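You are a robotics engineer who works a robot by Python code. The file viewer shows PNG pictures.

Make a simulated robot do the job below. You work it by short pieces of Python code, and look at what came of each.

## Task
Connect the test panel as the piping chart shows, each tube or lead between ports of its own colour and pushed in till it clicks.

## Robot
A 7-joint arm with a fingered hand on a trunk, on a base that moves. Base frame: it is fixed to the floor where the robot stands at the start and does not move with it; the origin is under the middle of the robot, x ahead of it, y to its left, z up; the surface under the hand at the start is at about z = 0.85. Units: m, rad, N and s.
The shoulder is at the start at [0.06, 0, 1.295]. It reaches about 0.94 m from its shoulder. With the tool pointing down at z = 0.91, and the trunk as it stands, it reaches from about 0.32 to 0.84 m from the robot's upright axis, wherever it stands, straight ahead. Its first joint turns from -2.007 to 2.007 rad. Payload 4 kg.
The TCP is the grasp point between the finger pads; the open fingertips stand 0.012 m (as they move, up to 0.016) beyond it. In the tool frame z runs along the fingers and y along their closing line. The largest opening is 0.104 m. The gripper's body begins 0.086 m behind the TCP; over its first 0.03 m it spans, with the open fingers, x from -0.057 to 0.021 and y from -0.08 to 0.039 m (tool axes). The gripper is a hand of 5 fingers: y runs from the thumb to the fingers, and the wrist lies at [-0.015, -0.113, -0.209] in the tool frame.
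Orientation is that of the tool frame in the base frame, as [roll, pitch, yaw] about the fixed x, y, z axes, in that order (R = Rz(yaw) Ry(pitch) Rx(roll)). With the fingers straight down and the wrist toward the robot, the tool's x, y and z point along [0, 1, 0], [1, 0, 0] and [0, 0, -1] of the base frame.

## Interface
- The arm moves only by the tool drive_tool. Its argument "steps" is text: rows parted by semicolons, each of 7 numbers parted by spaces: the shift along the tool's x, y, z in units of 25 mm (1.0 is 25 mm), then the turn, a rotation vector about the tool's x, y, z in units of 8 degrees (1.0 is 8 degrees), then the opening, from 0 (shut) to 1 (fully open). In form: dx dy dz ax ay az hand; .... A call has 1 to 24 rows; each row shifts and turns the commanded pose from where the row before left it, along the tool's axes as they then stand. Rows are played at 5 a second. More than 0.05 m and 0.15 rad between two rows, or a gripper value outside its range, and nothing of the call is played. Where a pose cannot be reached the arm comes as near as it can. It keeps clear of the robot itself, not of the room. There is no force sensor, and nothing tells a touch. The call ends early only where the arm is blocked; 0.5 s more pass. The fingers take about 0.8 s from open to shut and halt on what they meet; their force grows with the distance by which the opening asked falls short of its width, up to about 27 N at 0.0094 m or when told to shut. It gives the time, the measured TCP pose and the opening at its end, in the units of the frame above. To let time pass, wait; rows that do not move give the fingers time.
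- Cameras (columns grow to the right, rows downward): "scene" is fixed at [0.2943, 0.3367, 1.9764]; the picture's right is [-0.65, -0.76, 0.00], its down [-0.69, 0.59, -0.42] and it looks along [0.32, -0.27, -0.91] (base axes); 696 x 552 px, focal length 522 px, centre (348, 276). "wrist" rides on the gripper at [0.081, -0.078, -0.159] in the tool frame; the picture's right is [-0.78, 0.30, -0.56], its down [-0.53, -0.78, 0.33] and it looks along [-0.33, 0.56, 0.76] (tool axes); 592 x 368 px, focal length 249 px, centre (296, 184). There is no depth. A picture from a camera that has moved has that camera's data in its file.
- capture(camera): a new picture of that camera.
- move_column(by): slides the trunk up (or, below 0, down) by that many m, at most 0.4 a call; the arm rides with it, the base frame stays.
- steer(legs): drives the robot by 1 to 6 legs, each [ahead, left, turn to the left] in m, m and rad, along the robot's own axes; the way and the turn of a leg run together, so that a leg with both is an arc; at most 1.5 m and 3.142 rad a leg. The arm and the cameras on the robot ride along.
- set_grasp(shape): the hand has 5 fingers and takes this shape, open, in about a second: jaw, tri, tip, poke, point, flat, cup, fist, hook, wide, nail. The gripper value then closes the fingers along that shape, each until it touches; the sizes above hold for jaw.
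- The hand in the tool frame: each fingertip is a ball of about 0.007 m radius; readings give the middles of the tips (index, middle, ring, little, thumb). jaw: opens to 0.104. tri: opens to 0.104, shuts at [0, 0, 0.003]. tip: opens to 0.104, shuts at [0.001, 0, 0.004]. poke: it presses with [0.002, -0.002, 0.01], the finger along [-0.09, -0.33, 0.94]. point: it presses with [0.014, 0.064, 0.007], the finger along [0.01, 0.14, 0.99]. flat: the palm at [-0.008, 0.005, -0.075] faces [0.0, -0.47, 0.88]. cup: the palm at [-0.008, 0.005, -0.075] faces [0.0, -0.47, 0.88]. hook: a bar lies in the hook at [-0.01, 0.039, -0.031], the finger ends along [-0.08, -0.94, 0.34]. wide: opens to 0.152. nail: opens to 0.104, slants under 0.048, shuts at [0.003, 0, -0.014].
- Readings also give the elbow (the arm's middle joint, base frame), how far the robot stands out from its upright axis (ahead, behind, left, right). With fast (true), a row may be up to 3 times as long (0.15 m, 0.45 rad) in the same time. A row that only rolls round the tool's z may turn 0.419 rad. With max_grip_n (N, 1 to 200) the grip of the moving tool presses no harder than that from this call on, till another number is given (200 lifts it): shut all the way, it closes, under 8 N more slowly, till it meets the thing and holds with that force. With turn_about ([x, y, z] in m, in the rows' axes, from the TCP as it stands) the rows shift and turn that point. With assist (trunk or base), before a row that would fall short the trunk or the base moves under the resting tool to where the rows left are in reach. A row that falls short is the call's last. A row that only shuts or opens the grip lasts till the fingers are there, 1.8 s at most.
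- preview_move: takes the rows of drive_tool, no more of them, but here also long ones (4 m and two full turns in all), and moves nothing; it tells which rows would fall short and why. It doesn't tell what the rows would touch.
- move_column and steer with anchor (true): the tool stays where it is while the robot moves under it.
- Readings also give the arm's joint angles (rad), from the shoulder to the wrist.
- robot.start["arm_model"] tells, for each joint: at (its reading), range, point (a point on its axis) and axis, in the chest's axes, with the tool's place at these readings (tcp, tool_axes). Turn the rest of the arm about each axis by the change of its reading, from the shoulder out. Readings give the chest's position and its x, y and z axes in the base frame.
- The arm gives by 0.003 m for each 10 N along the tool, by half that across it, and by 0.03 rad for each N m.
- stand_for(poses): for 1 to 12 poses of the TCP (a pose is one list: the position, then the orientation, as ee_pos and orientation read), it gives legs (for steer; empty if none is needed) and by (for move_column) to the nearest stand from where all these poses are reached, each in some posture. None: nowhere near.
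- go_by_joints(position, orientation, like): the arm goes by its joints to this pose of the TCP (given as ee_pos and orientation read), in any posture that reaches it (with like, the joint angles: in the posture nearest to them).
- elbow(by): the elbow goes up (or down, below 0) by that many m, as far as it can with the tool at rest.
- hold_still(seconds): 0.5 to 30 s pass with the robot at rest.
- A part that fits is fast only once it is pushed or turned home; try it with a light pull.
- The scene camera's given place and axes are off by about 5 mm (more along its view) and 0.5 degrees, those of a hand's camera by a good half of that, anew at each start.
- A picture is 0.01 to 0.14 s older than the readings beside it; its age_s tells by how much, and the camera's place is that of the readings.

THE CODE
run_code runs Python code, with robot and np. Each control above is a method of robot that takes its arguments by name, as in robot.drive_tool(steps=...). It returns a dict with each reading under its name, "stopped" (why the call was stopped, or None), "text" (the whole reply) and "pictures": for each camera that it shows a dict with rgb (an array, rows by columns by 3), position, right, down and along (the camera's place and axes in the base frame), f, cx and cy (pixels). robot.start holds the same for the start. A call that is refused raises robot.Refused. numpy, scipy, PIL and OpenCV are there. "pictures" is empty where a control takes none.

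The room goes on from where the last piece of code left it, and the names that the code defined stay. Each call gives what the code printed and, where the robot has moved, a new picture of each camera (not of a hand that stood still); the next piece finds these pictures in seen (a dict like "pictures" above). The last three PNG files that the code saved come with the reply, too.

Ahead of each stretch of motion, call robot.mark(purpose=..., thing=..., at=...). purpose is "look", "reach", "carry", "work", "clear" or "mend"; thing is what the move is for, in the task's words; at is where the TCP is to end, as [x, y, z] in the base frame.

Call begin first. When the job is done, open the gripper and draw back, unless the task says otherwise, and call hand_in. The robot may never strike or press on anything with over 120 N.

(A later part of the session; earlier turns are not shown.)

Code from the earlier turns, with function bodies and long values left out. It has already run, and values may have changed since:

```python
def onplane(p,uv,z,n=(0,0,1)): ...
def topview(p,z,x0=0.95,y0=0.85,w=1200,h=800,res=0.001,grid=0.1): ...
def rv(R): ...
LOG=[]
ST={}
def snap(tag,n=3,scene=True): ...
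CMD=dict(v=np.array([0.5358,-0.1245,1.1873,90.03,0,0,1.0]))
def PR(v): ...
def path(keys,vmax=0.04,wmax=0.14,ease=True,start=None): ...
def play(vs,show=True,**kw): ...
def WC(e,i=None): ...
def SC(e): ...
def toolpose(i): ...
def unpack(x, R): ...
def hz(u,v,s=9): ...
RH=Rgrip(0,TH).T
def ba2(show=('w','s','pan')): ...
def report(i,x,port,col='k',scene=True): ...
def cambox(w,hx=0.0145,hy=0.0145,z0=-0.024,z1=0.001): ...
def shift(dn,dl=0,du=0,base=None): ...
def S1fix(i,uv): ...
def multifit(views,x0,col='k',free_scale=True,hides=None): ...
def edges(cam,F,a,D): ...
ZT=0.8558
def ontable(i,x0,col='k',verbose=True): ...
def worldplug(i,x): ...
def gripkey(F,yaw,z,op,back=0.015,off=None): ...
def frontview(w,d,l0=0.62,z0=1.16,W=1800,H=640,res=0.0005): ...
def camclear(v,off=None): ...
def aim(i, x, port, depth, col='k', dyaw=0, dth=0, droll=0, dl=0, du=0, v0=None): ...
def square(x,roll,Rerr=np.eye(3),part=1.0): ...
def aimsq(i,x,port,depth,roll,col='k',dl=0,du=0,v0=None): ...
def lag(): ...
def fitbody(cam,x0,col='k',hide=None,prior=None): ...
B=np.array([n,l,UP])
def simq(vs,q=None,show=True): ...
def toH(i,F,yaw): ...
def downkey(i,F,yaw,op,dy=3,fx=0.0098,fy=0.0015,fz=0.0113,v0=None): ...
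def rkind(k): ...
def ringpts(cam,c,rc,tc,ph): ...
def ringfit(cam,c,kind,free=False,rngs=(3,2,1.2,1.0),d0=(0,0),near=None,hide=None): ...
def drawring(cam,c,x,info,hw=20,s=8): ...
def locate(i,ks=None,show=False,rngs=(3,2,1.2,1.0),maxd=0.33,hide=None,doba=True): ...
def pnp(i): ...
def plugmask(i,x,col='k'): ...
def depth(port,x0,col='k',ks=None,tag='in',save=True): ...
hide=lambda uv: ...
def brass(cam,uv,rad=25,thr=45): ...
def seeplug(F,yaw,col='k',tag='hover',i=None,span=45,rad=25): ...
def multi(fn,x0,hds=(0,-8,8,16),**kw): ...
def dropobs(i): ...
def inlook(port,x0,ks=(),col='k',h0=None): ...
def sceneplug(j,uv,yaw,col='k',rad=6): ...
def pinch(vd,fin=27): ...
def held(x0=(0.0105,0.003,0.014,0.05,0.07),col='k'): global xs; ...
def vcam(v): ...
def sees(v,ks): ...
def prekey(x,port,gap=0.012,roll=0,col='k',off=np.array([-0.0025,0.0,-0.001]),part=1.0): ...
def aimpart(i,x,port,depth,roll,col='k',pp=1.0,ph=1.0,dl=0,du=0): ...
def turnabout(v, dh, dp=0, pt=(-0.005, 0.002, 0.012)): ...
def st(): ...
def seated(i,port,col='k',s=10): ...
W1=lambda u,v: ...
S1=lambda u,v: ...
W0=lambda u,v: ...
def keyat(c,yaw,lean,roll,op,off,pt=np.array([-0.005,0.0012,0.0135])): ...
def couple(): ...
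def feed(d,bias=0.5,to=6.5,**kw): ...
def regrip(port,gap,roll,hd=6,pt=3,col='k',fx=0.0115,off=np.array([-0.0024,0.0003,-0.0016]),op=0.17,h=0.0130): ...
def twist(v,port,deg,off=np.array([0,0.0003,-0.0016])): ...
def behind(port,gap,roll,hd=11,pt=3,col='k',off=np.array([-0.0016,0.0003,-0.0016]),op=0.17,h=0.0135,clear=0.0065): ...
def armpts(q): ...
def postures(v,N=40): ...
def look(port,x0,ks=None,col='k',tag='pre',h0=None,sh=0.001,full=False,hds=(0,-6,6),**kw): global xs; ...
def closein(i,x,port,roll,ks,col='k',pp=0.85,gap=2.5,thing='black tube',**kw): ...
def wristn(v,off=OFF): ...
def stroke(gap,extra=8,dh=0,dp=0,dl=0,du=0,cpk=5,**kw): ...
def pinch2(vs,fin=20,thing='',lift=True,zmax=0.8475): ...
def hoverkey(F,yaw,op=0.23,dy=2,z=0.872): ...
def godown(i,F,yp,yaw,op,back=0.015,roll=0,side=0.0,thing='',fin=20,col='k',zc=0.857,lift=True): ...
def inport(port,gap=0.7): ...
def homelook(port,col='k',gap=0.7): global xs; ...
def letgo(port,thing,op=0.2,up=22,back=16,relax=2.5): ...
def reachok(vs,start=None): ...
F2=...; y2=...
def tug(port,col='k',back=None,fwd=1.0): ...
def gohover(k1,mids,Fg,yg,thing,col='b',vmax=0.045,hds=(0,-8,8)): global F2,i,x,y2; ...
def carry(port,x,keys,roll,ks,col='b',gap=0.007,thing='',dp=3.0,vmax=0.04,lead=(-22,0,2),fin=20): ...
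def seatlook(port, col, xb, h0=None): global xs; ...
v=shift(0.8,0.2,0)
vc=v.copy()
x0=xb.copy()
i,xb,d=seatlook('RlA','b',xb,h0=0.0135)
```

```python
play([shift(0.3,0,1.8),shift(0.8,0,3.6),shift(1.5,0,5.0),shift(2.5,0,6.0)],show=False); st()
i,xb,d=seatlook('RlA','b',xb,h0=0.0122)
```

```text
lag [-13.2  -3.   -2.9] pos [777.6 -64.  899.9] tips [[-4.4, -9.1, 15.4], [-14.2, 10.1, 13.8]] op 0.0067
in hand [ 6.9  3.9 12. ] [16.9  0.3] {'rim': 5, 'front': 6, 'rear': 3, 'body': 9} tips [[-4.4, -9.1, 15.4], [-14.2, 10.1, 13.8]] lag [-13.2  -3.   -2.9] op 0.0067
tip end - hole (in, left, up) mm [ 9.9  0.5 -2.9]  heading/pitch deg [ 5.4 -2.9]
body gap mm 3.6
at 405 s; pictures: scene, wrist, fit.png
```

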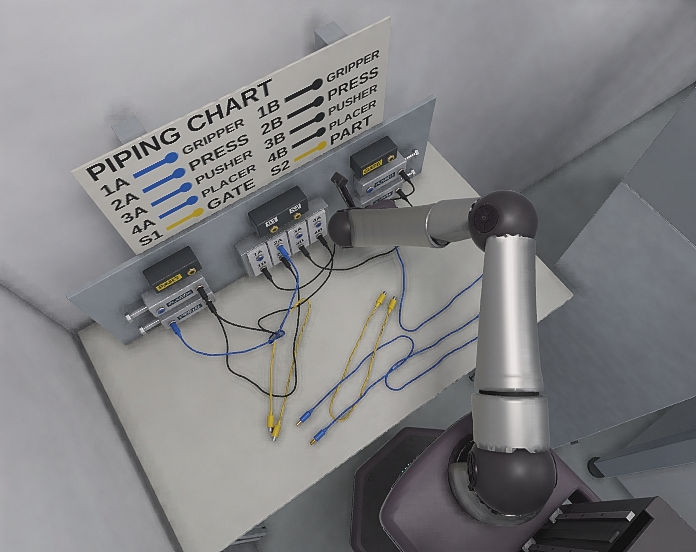

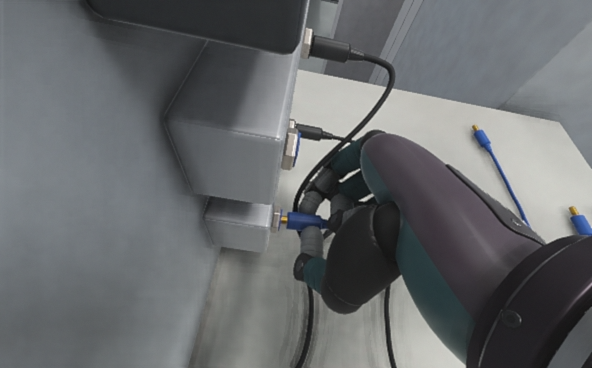

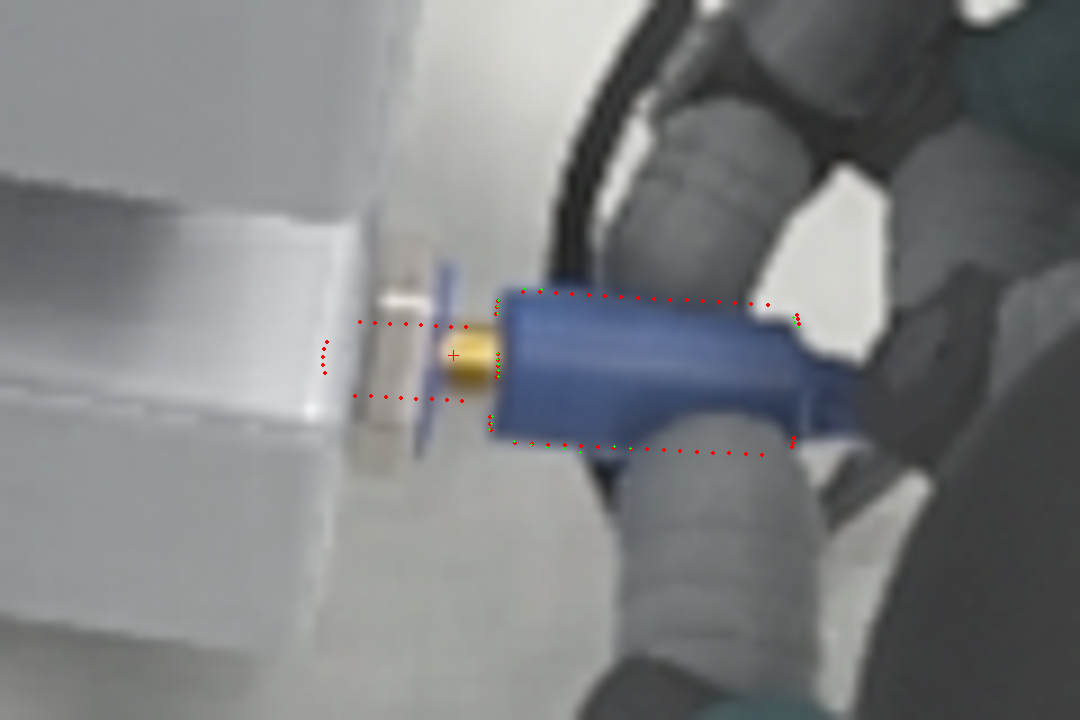

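```python
b=CMD['v'].copy(); pt_=(-0.009,0.001,0.013)
k1=shift(0.2,0.4,-0.7,base=turnabout(b,1.5,pt=pt_)); k2=shift(0.6,0.8,-1.4,base=turnabout(b,3.2,pt=pt_)); k3=shift(1.2,1.1,-2.0,base=turnabout(b,5,pt=pt_)); k4=shift(1.0,0.2,-0.3,base=k3)
print(camclear(k4),np.degrees(rv(ST['R']@PR(b)[1].T)).round(2))
play([k1,k2,k3,k4],show=False); st()
i,xb,d=seatlook('RlA','b',xb,h0=0.0128)
```

```text
6.6 [-0.09  0.16 -0.38]
lag [-10.2  -2.1  -0.3] pos [782.6 -62.5 900.2] tips [[-4.4, -9.1, 15.4], [-14.2, 10.1, 13.8]] op 0.0068
in hand [ 6.7  4.8 13.4] [17.2  3.3] {'rear': 3, 'body': 7} tips [[-4.4, -9.1, 15.4], [-14.2, 10.1, 13.8]] lag [-10.2  -2.1  -0.3] op 0.0068
tip end - hole (in, left, up) mm [12.8  0.6 -1.4]  heading/pitch deg [1. 0.]
body gap mm 0.6
at 406 s; pictures: scene, wrist, fit.png
```

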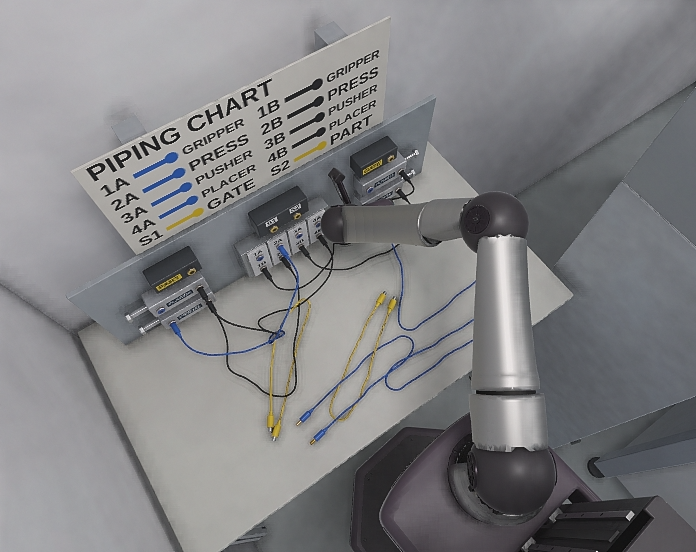

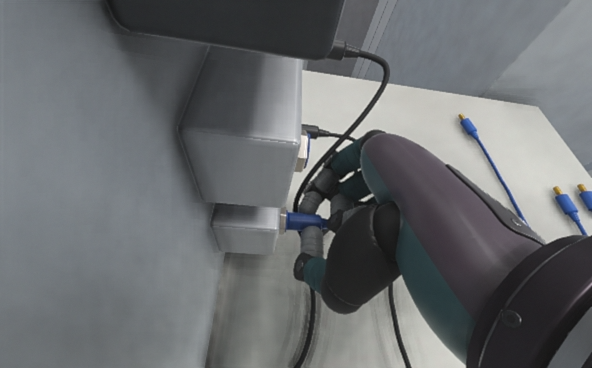

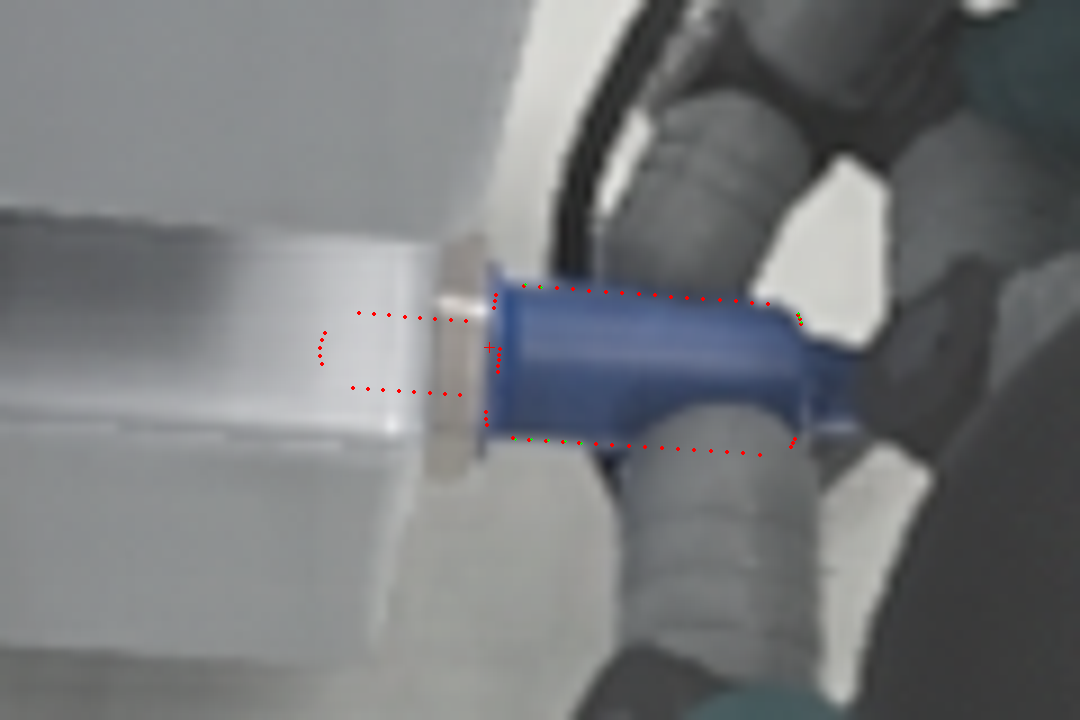

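```python
def tug(port,col='k',back=None,fwd=0.7,h0=0.0122):
    lg=np.array(lag()); back=-lg[0]+4.5 if back is None else back
    q=np.array([lg[1]+1.0,lg[2]+1.0]); z=shift(-back,*q)
    play([shift(fwd),shift(-back*0.4,*(q*0.5)),z,z],show=False); st()
    return seatlook(port,col,None,h0=h0)
i,xc,d=tug('RlA','b',back=16.5)
e=snap('now'); j=len(LOG)-1; s=SC(e)
topview(s,0.853,x0=0.95,y0=0.6,w=1400,h=860,res=0.00072,grid=0.1).save('s.png')
w=WC(e,j); print('free plug tip',onplane(w,[461,116],ZT).round(4),'rear',onplane(w,[472,134],ZT).round(4))
```

```text
lag [ 2.8 -0.9  0.5] pos [779.  -62.4 901.7] tips [[-4.0, -8.0, 13.7], [-9.7, 11.1, 12.3]] op 0.0051
in hand [ 6.5 10.8 12.8] [14.6  3.1] {'body': 15} tips [[-4.0, -8.0, 13.7], [-9.7, 11.1, 12.3]] lag [ 2.8 -0.9  0.5] op 0.0051
tip end - hole (in, left, up) mm [11.1  6.6 -1. ]  heading/pitch deg [-1.2  0. ]
body gap mm 2.3
free plug tip [ 0.498  -0.333   0.8558] rear [ 0.4979 -0.297   0.8558]
at 407 s; pictures: scene, wrist, fit.png, s.png
```

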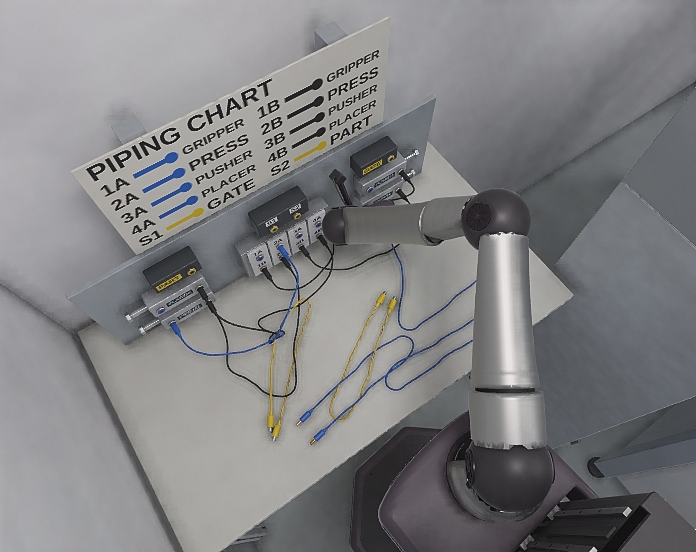

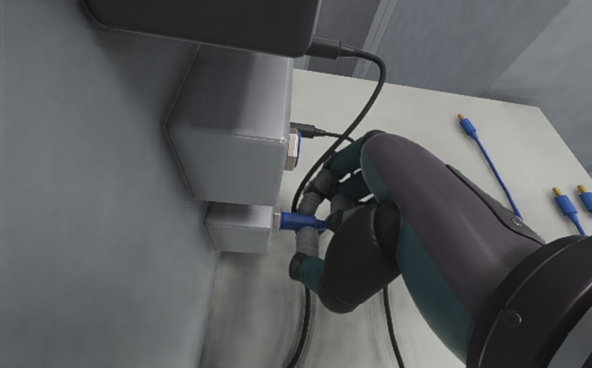

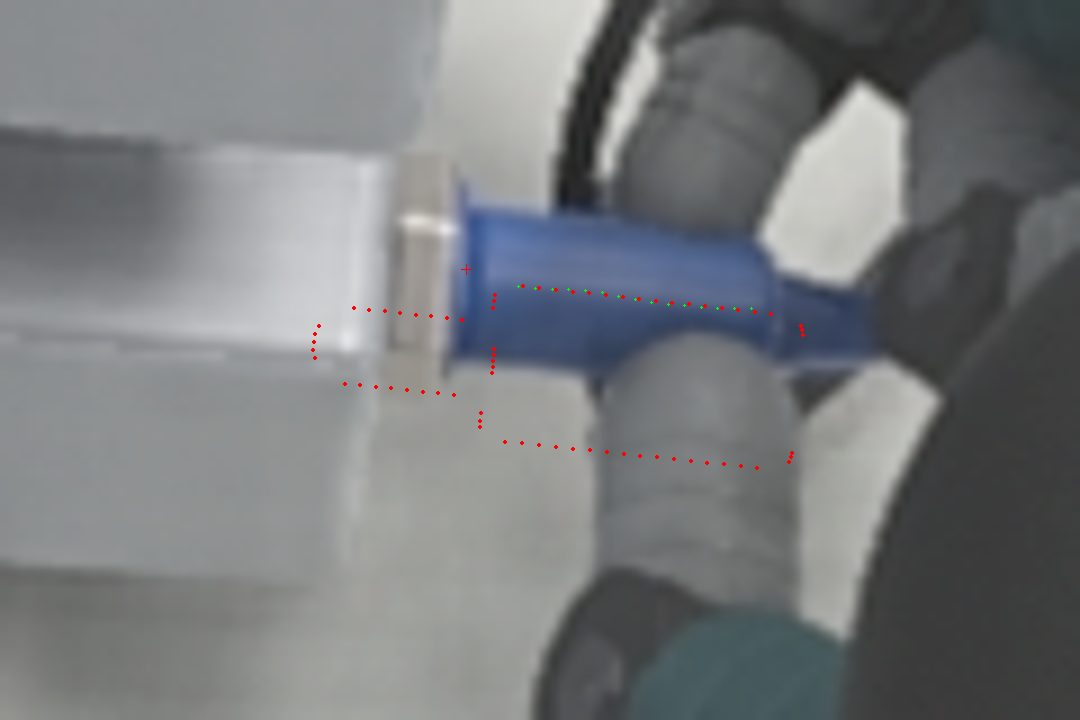

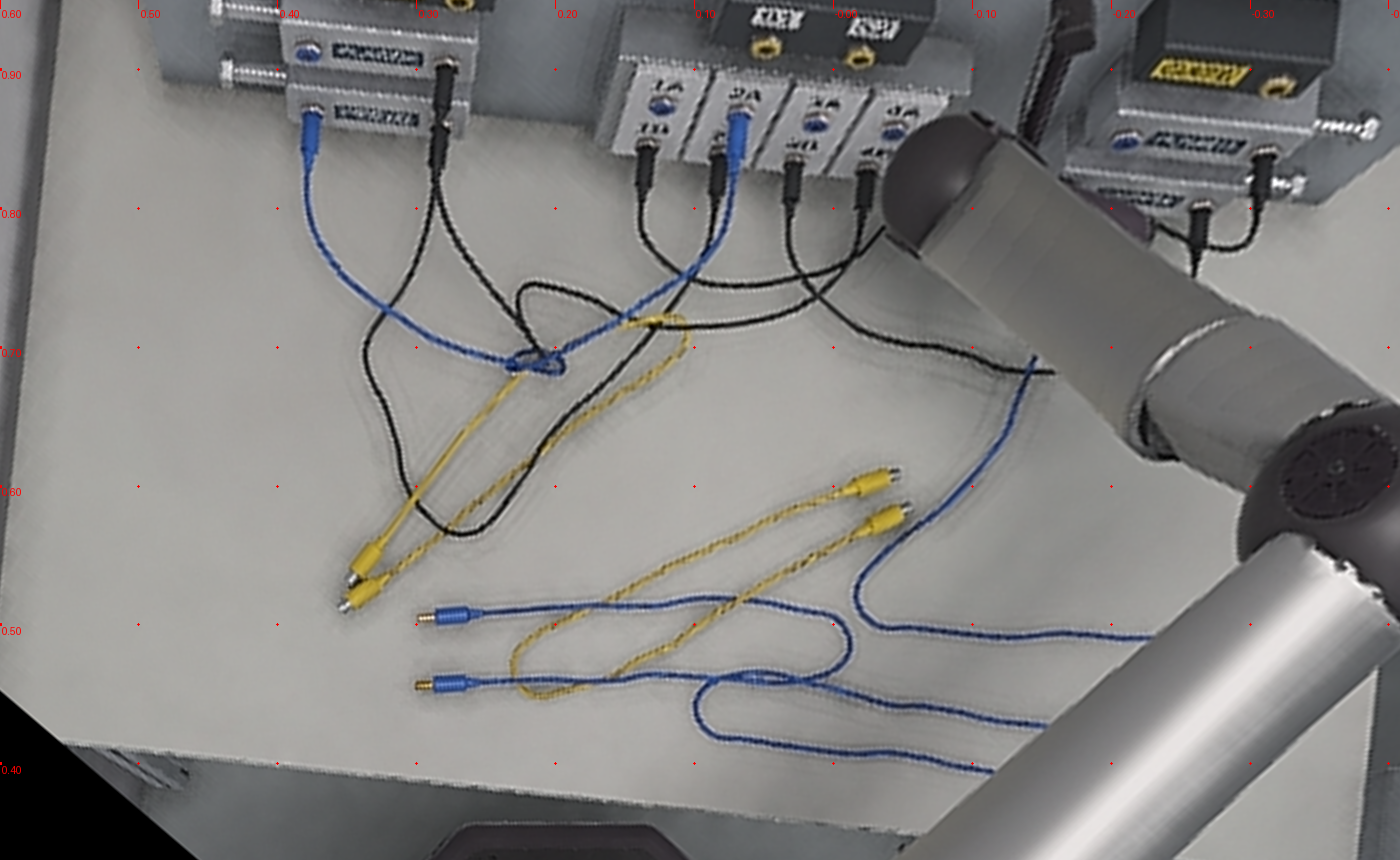

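```python
Fg,yg=np.array([0.498,-0.3195,ZT]),-90
hov=hoverkey(Fg,yg,0.23,0)
mids=[[0.675,-0.15,0.965,-28,28,0,0.21],[0.57,-0.235,0.945,-62,30,0,0.22],[hov[0]+0.004,hov[1]+0.012,0.897,hov[3]+4,30,0,0.23],hov]
vs=path([shift(-14,0,22)]+mids,vmax=0.045); print(min(camclear(v) for v in vs),max(wristn(v)[0] for v in vs),simq(vs,show=False)[-1].round(2))
if reachok(vs):
    k1=letgo('RlA','blue tube',relax=4,up=22,back=19)
    gohover(k1,mids,Fg,yg,'blue tube, plug for 1A')
```

```text
34.2 0.689 [ 0.89  1.21  0.36  1.39  1.96 -1.3   0.27]
t 411.1 pos [ 0.4973 -0.3113  0.8714] err mm [-2.6 -0.5 -0.6] deg [-0.02  0.08 -0.  ] open 0.0231 q [ 1.06  1.31  0.64  1.38  1.72 -1.48  0.32] elb [0.3659, -0.1779, 1.2923] chest [0.1399, 0.1188, 1.2055]
code21:49: RuntimeWarning: invalid value encountered in sqrt
  info=dict(m=m[ok],res={k:(int((LL==k).sum()),round(float(np.median(res[LL==k])),2)) for k in set(LL)},sd=np.sqrt(np.diag(np.linalg.inv(s.jac.T@s.jac))),J=s.jac)
numpy/_core/fromnumeric.py:3860: RuntimeWarning: Mean of empty slice.
  return _methods._mean(a, axis=axis, dtype=dtype,
numpy/_core/_methods.py:144: RuntimeWarning: invalid value encountered in scalar divide
  ret = ret.dtype.type(ret / rcount)
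[ 12.4   1.5 -16.3] {'end': (5, 0.06), 'body': (19, 0.0), 'front': (3, -0.11), 'tip': (11, -0.16), 'rim': (5, -0.17), 'rear': (3, -0.28)} [ 0.4977 -0.325   0.8558] -86.3
at 411 s; pictures: scene, wrist, fit.png
```

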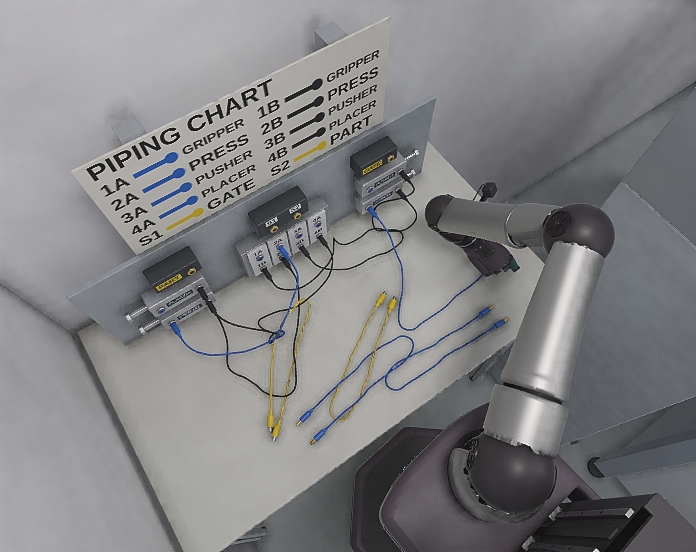

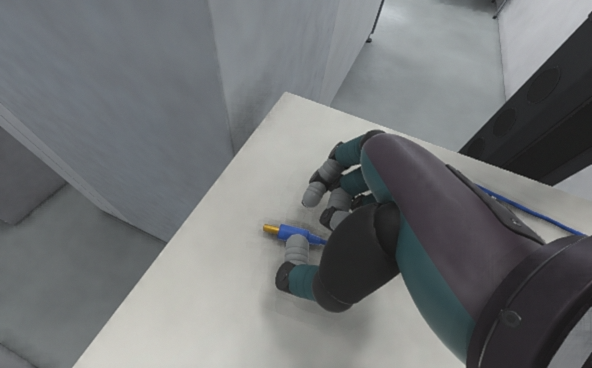

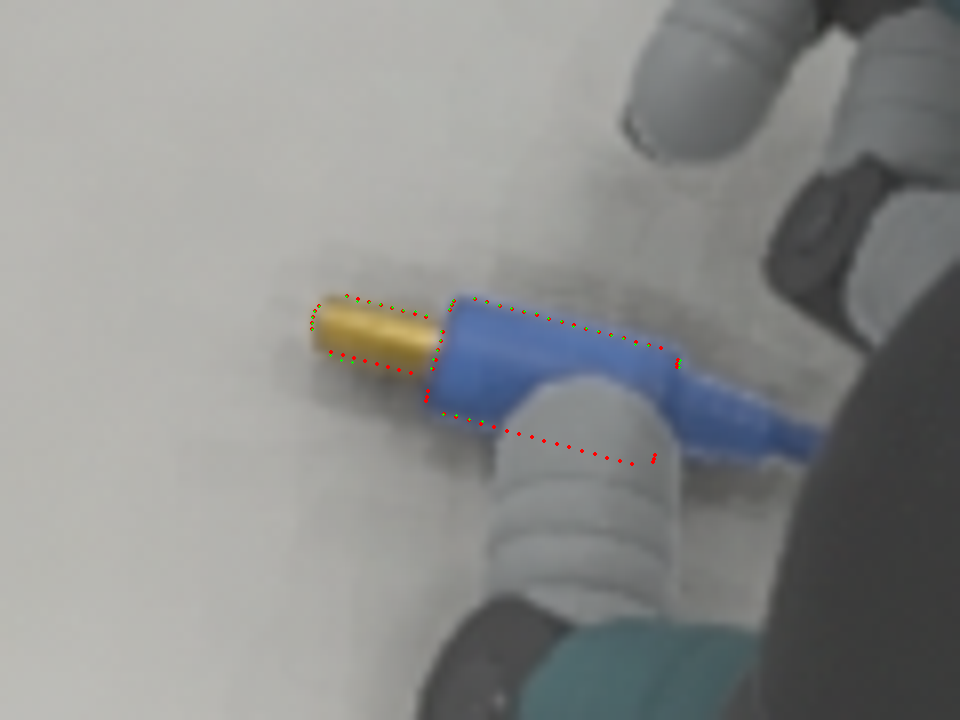

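```python
import warnings; warnings.filterwarnings('ignore')
if godown(i,F2,y2,-87,0.23,back=0.0162,thing='blue tube, plug for 1A',col='b'): i,x=held((0.0105,0.0023,0.012,0.02,0.03),'b')
```

```text
t 412.3 pos [ 0.497  -0.3153  0.8448] err mm [-2.4 -3.2  1.4] deg [-0.03  0.13  0.07] open 0.0233 q [ 1.05  1.36  0.61  1.37  1.66 -1.43  0.32] elb [0.3673, -0.1769, 1.2821] chest [0.1398, 0.1191, 1.2055]
t 414.6 pos [ 0.4968 -0.3142  0.8614] err mm [-2.6 -2.1  0. ] deg [ 0.2   0.19 -0.08] open 0.0054 q [ 1.06  1.32  0.62  1.4   1.68 -1.44  0.31] elb [0.3635, -0.1761, 1.2907] chest [0.14, 0.1188, 1.2054]
fit [11.1  2.8 12.5] [2.  0.2] {'end': (5, -0.1), 'body': (9, 0.03), 'front': (6, 0.18), 'tip': (16, -0.1), 'rim': (5, -0.07), 'rear': (1, 0.45)}
tips [[-4.9, -8.8, 12.5], [-5.2, 12.1, 14.2]] op 0.0054
at 415 s; pictures: scene, wrist, fit.png
```

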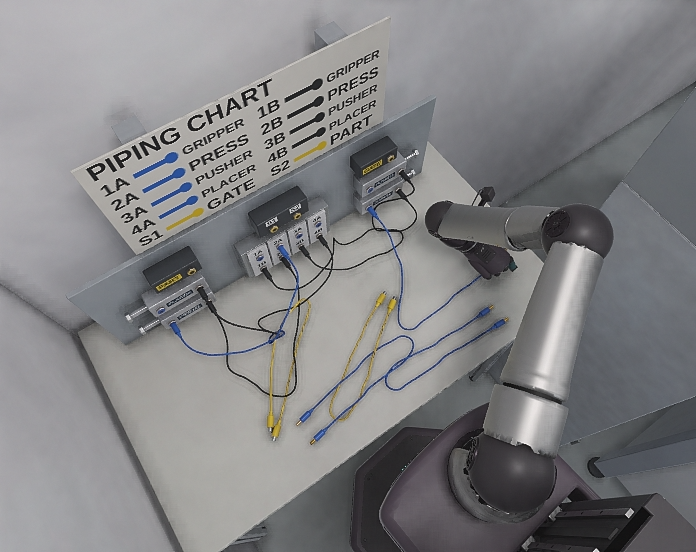

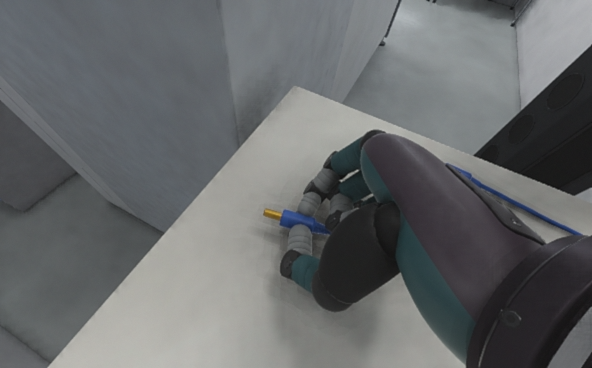

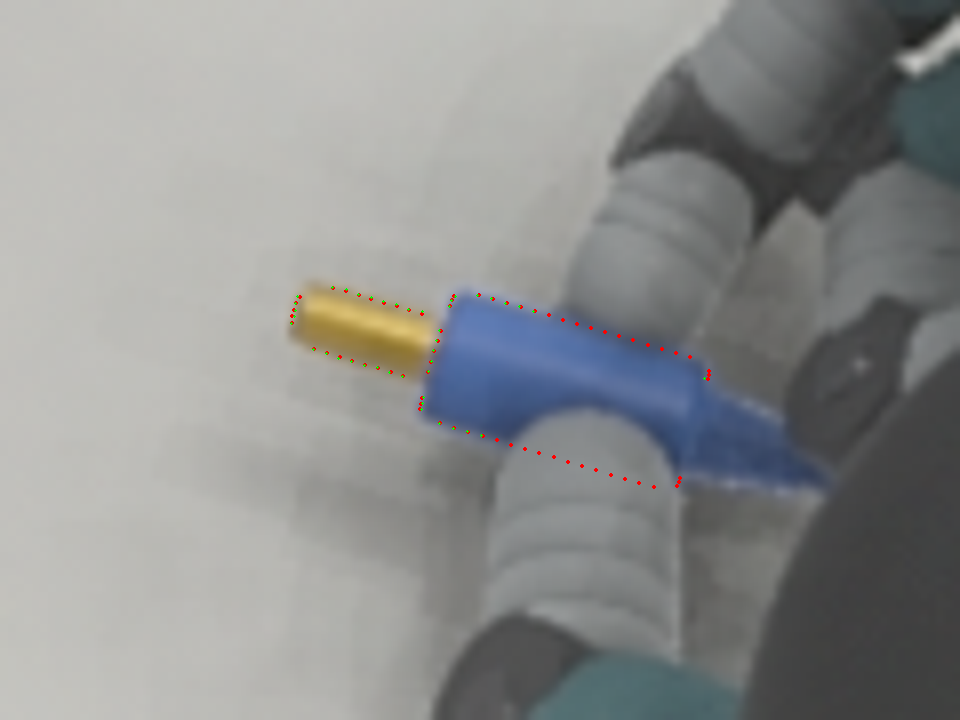

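```python
i,x,d=carry('1A',x,[[0.503,-0.305,0.895,-84,30,0,0],[0.56,-0.16,1.02,-55,29,0,0],[0.65,0.05,1.04,-25,28,0,0],[0.725,0.145,0.995,-10,27,0,0]],0,['1A','3A','4A','S1','S2'],thing='blue tube to port 1A',gap=0.006,vmax=0.045)
```

```text
camera room 34.4 wrist 0.654 q [ 0.01  1.03  0.48  1.47  1.75 -1.21 -0.12]
t 419.1 pos [0.7792 0.1465 0.9588] err mm [-2.  -0.7 -0.9] deg [0.09 0.03 0.06] open 0.0053 q [ 0.26  1.2   0.89  1.49  1.44 -1.48 -0.1 ] elb [0.5164, 0.0379, 1.3331] chest [0.141, 0.1208, 1.205]
fit [11.7  2.5 13.7] [-0.5  5.8] {'end': (5, 0.05), 'body': (10, -0.02), 'front': (6, -0.0), 'tip': (16, -0.09), 'rim': (5, -0.05), 'rear': (3, 0.05)}
resid {'1A': [0.2, 0.2], '3A': [-0.1, -0.1], '4A': [-0.2, 0.1], 'S1': [0.1, -0.2]} nz [ 0.4 -1.2 -1.  -0.3  0.3  0.4]
tip end - hole (in, left, up) mm [-5.  -0.2  1.6]  heading/pitch deg [-2.4  2.7]
 with own rim: [-5.  -0.2  1.6]
 tips [[-2.5, -9.2, 12.4], [-5.1, 12.6, 15.0]] height at pinch 12.1 op 0.0053 lag [-1.9 -0.9 -0.9]
at 419 s; pictures: scene, wrist, fit.png
```

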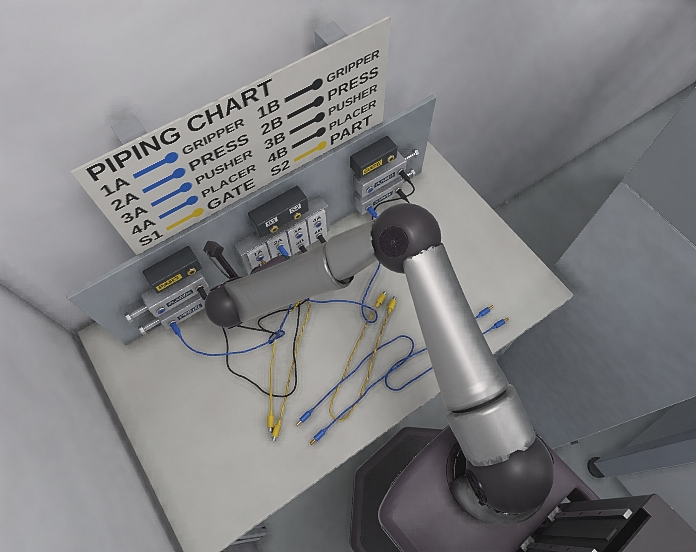

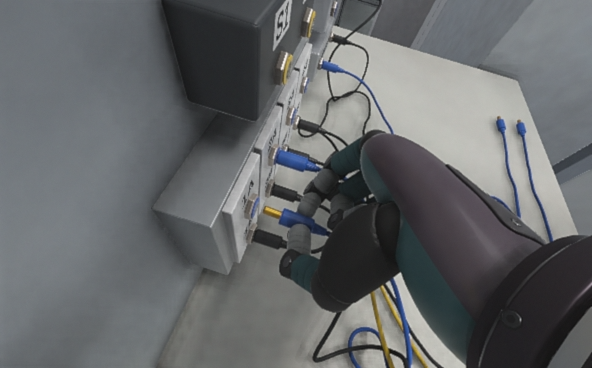

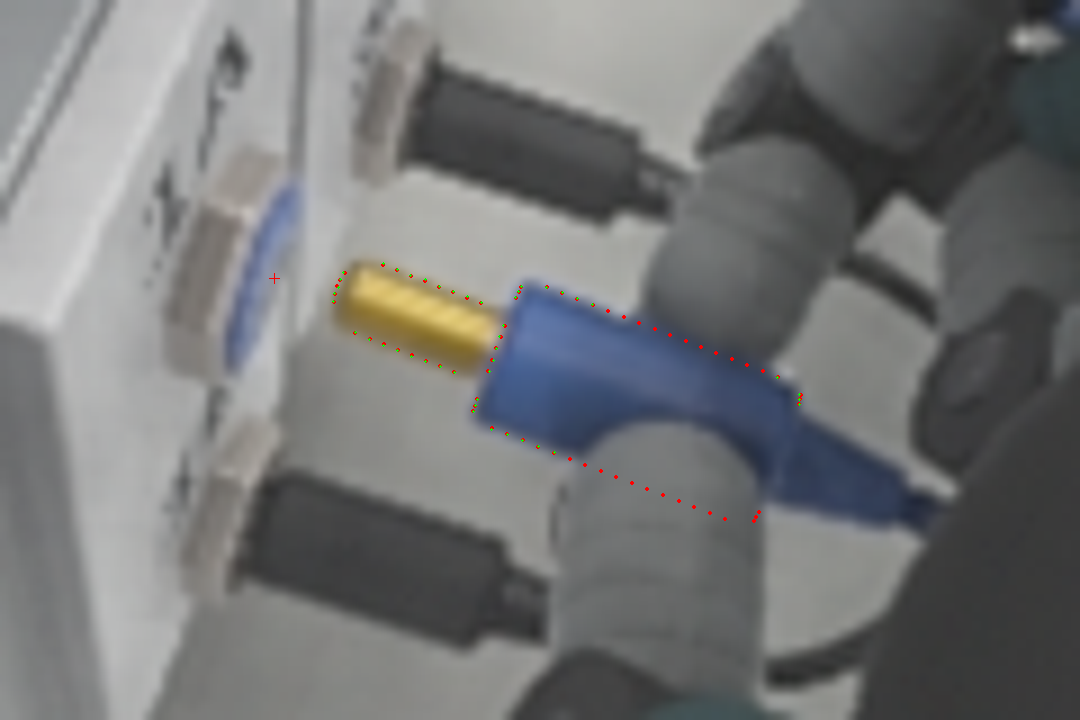

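```python
def closein2(i,x,port,ks,col='b',hd=-2.0,pt=0.5,gap=2.0,thing='blue tube'):
    p,R=toolpose(i); aa=B@(R@unpack(x,RH)[1]); h_,p_=np.degrees([aa[1],aa[2]])
    v=aim(i,x,port,-gap,col,hd-h_,pt-p_); cc=camclear(shift(gap+16,base=v)); print(v.round(4),'camera room',cc)
    if cc<4: return None,None,None
    robot.mark(purpose='work',thing=thing+' into port '+port,at=[float(a) for a in shift(gap+13,base=v)[:3]])
    play(path([v],vmax=0.008),show=False); return look(port,x,ks,col,hds=(0,))
i,x,d=closein2(i,x,'1A',['1A','3A','4A','S1','S2'])
```

```text
[ 0.7837  0.147   0.9591 -7.7939 24.5858  0.      0.    ] camera room 30.2
fit [11.8  2.5 13.7] [-0.   6.7] {'end': (5, 0.08), 'body': (10, 0.0), 'front': (6, -0.04), 'tip': (16, -0.06), 'rim': (5, 0.1), 'rear': (3, 0.05)}
resid {'1A': [-0.1, -0.2], '3A': [-0.5, -0.0], 'S1': [0.6, 1.4], 'S2': [-0.2, -0.7]} nz [-1.3  0.1  0.1 -0.7  1.3  0.2]
tip end - hole (in, left, up) mm [-2.5  0.   1.2]  heading/pitch deg [-2.   1.5]
 with own rim: [-2.5 -0.   1.2]
 tips [[-2.5, -9.2, 12.4], [-5.1, 12.6, 15.0]] height at pinch 11.9 op 0.0053 lag [-1.9 -1.4 -1.7]
at 420 s; pictures: scene, wrist, fit.png
```

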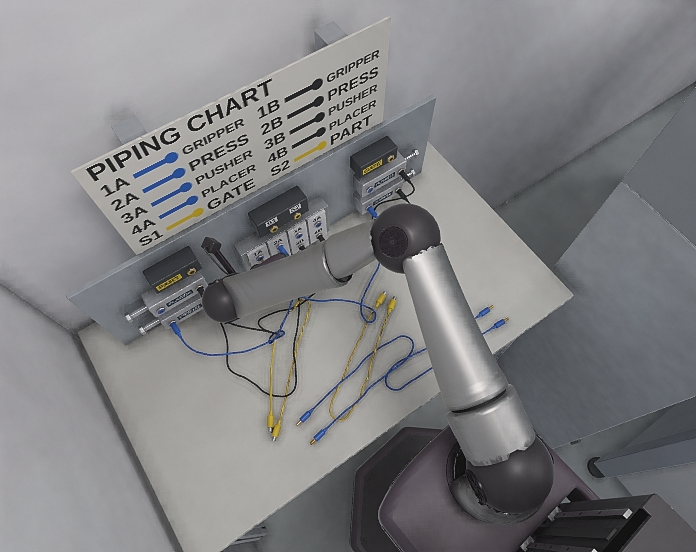

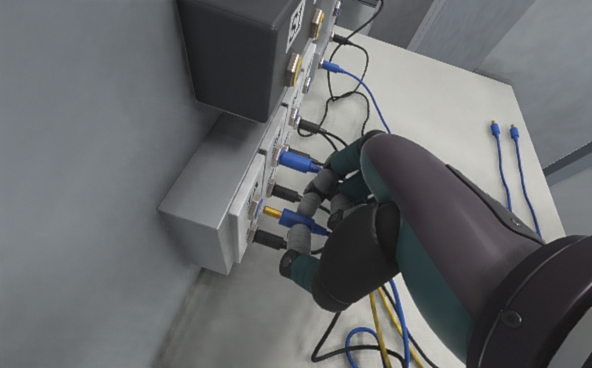

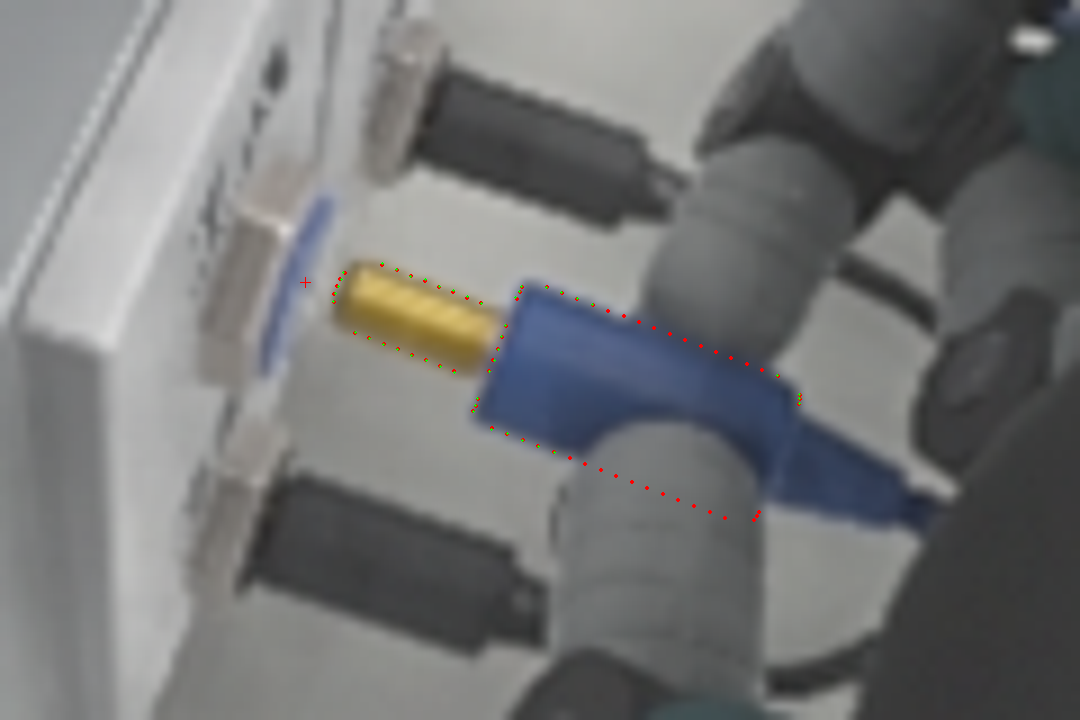

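```python
d2=d.copy(); d2[2]=0.0009; d2[1]=-0.0001
feed(d2,bias=0.1,to=5.0,show=False); st()
i,xb,d=inlook('1A',x,col='b')
```

```text
lag [-2.3 -1.9 -1.8] pos [768.5 228.7 956. ] tips [[-2.5, -9.2, 12.4], [-5.1, 12.6, 15.0]] op 0.0053
in hand [11.4  2.5 13.7] [0.8 7.8] tips [[-2.5, -9.2, 12.4], [-5.1, 12.6, 15.0]] lag [-2.3 -1.9 -1.8] op 0.0053
tip end - hole (in, left, up) mm [ 3.7 -1.3  0.3]  heading/pitch deg [-1.1  2.5]
body gap mm 9.8
at 421 s; pictures: scene, wrist, fit.png
```

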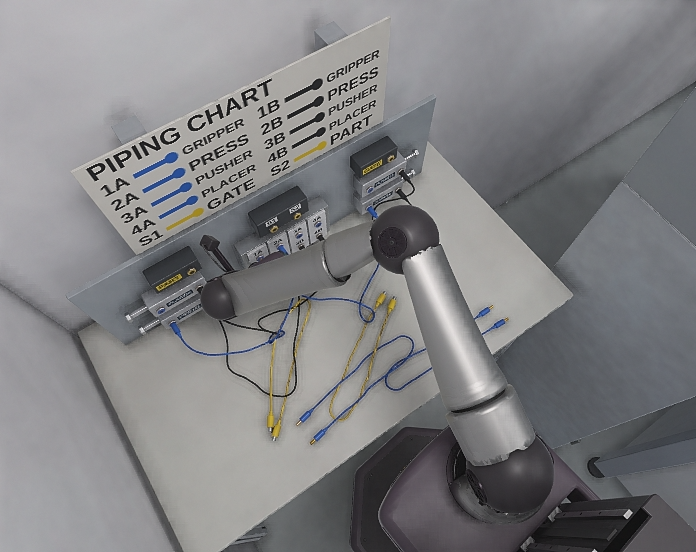

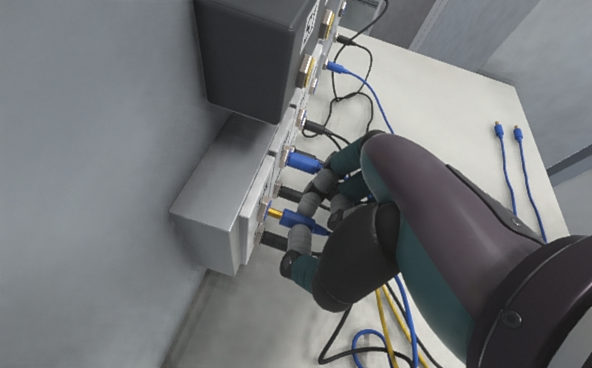

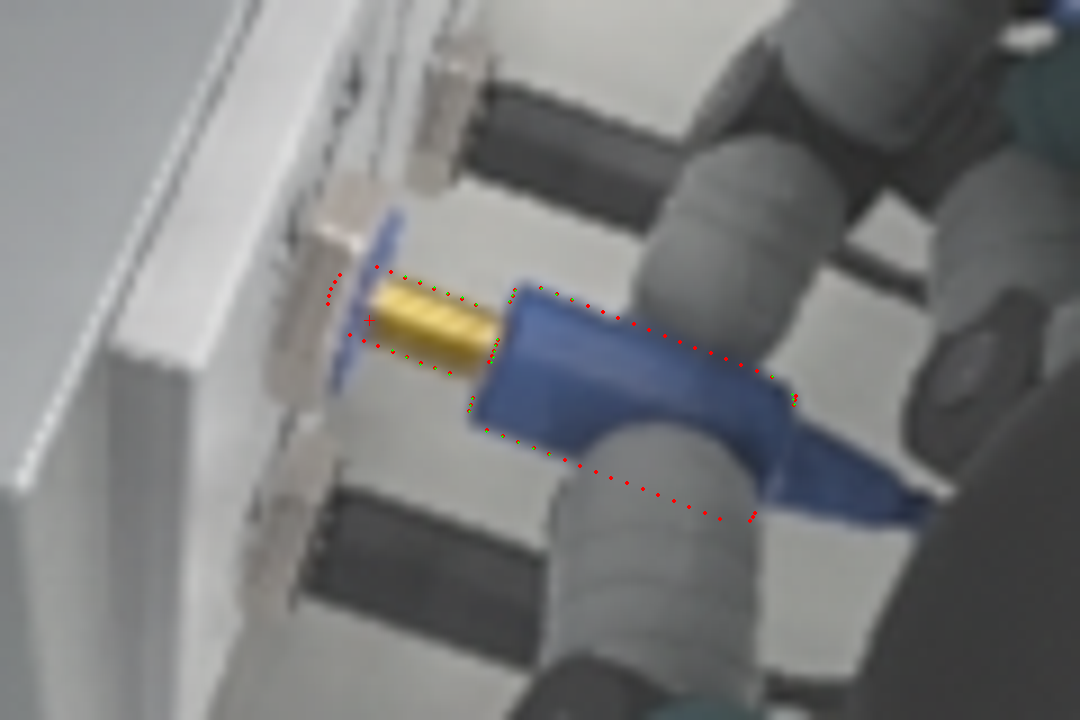

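```python
stroke(9.8,8.5,dh=2,dp=1.5,dl=0.6,du=0,cpk=5)
i,xb,d=seatlook('1A','b',xb,h0=0.012)
```

```text
lag [-10.1  -2.   -0.1] pos [778.7 229.6 956.5] tips [[-3.9, -9.7, 14.4], [-9.1, 10.5, 14.0]] op 0.0059
in hand [ 6.2  1.4 12.7] [3.7 8.2] {'rim': 5, 'front': 6, 'rear': 4, 'body': 9} tips [[-3.9, -9.7, 14.4], [-9.1, 10.5, 14.0]] lag [-10.1  -2.   -0.1] op 0.0059
tip end - hole (in, left, up) mm [ 9.8  0.4 -1.1]  heading/pitch deg [-0.1  1.2]
body gap mm 3.7
at 422 s; pictures: scene, wrist, fit.png
```

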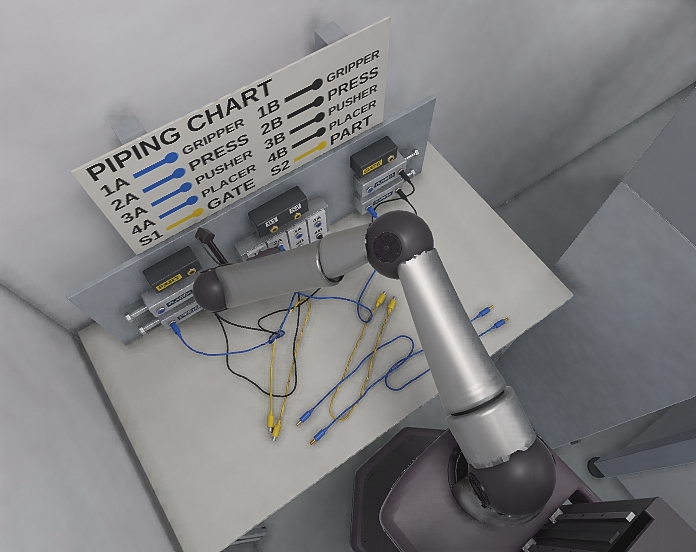

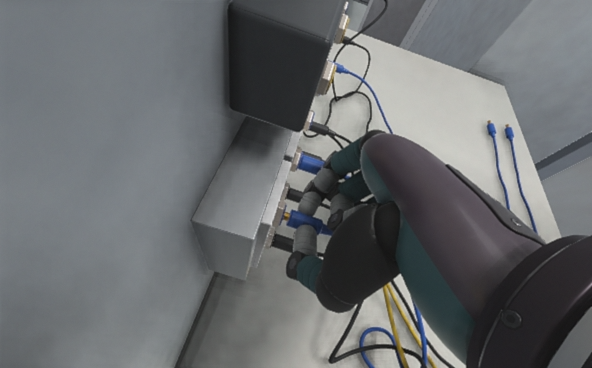

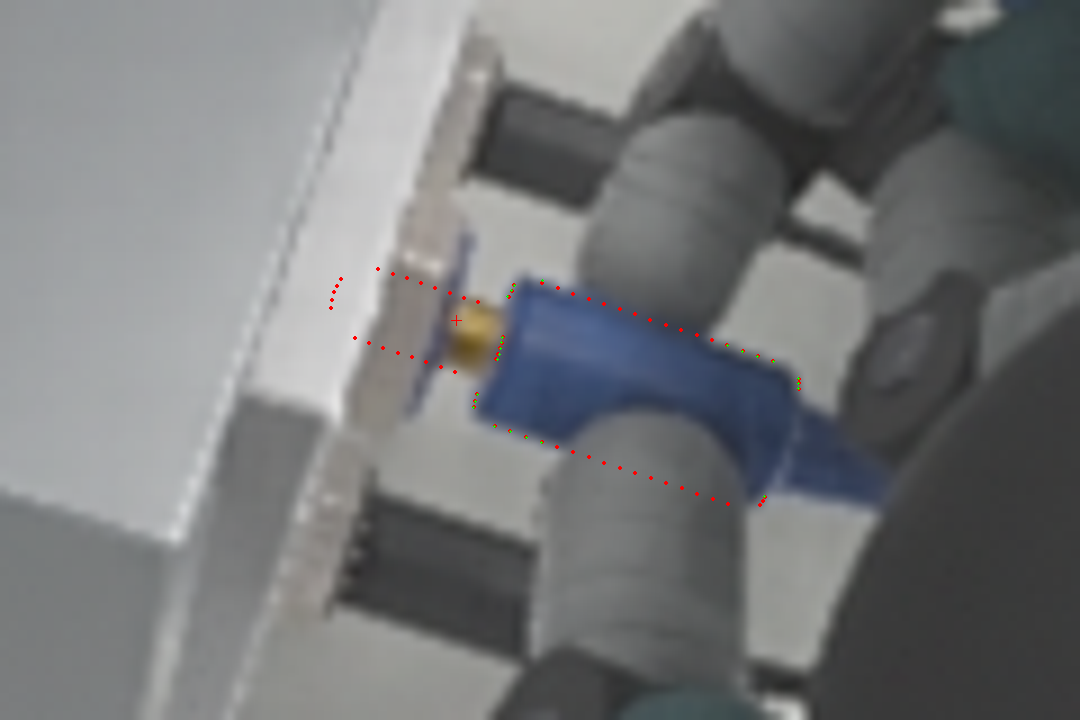

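```python
play([shift(1.5,0.2,0),shift(3.5,0.5,-0.3),shift(5.5,0.5,-0.6)],show=False,max_grip_n=24); st()
i,xb,d=seatlook('1A','b',xb,h0=0.012)
```

```text
lag [-9.7 -3.   1.9] pos [784.6 229.1 957.9] tips [[-3.9, -9.7, 14.4], [-10.2, 10.3, 13.7]] op 0.0063
in hand [ 4.6  1.7 13.2] [4.4 7. ] {'rear': 6, 'body': 8} tips [[-3.9, -9.7, 14.4], [-10.2, 10.3, 13.7]] lag [-9.7 -3.   1.9] op 0.0063
tip end - hole (in, left, up) mm [13.  -0.5  0.1]  heading/pitch deg [0.5 0. ]
body gap mm 0.5
at 423 s; pictures: scene, wrist, fit.png
```

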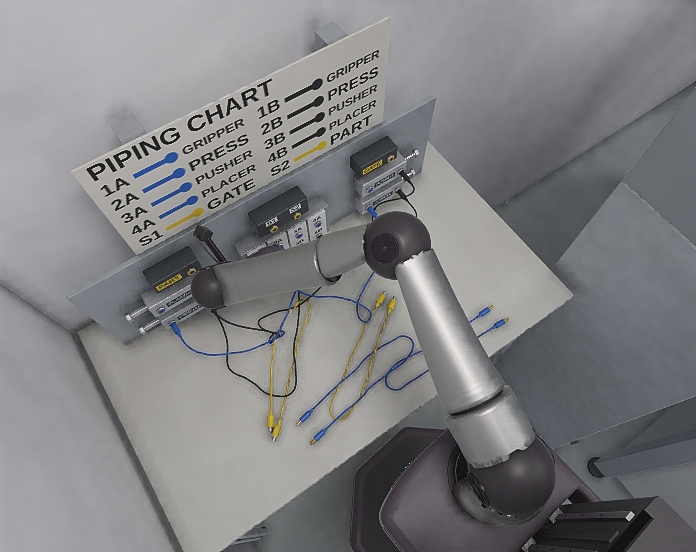

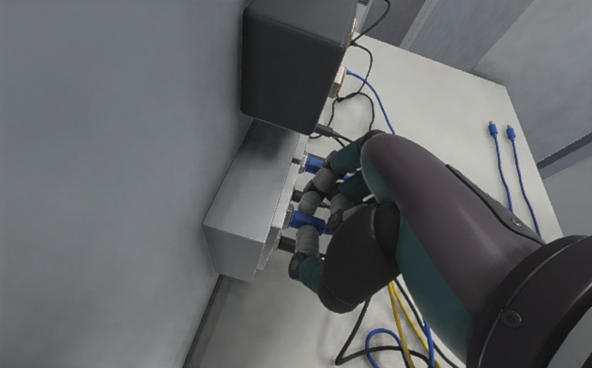

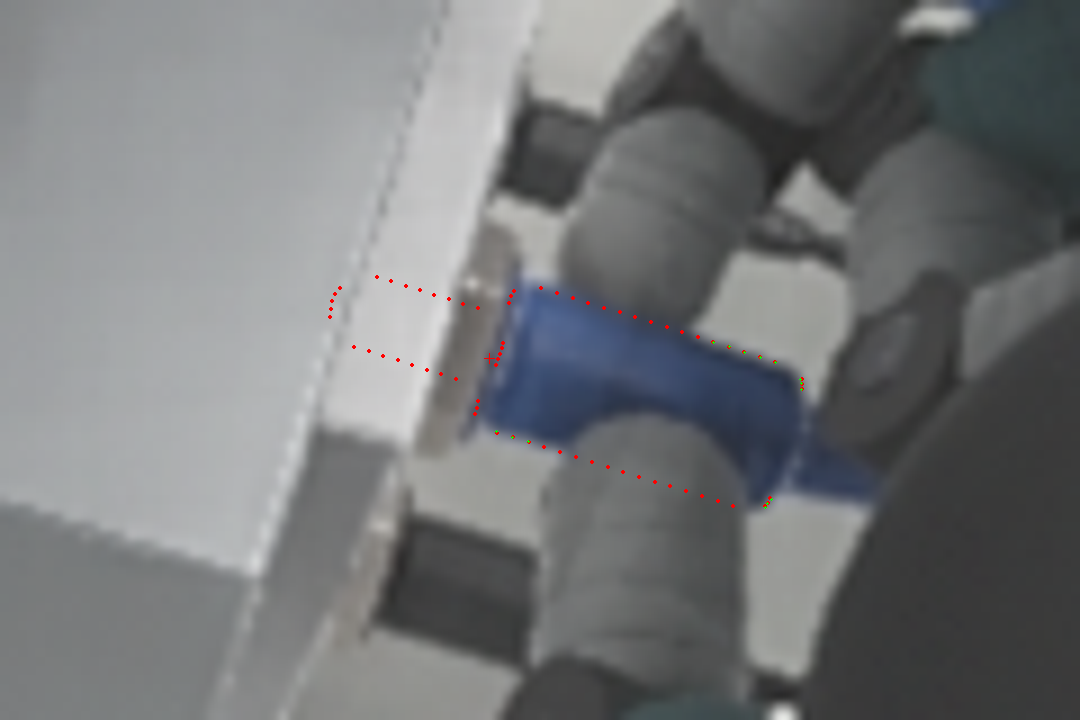

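```python
i,xc,d=tug('1A','b',back=12.5,fwd=1.5)
e=snap('now'); j=len(LOG)-1; s=SC(e)
topview(s,0.853,x0=0.85,y0=0.5,w=1400,h=900,res=0.00058,grid=0.1).save('s.png')
```

```text
lag [-1.1 -1.4 -0.9] pos [780.7 228.7 958. ] tips [[-2.2, -8.4, 14.4], [-7.2, 11.6, 14.2]] op 0.0051
in hand [ 8.   3.2 14.5] [ 6.6 13.9] {'rim': 5, 'rear': 4, 'body': 8} tips [[-2.2, -8.4, 14.4], [-7.2, 11.6, 14.2]] lag [-1.1 -1.4 -0.9] op 0.0051
tip end - hole (in, left, up) mm [12.   0.8  2.4]  heading/pitch deg [2.8 6.9]
body gap mm 1.4
at 424 s; pictures: scene, wrist, fit.png, s.png
```

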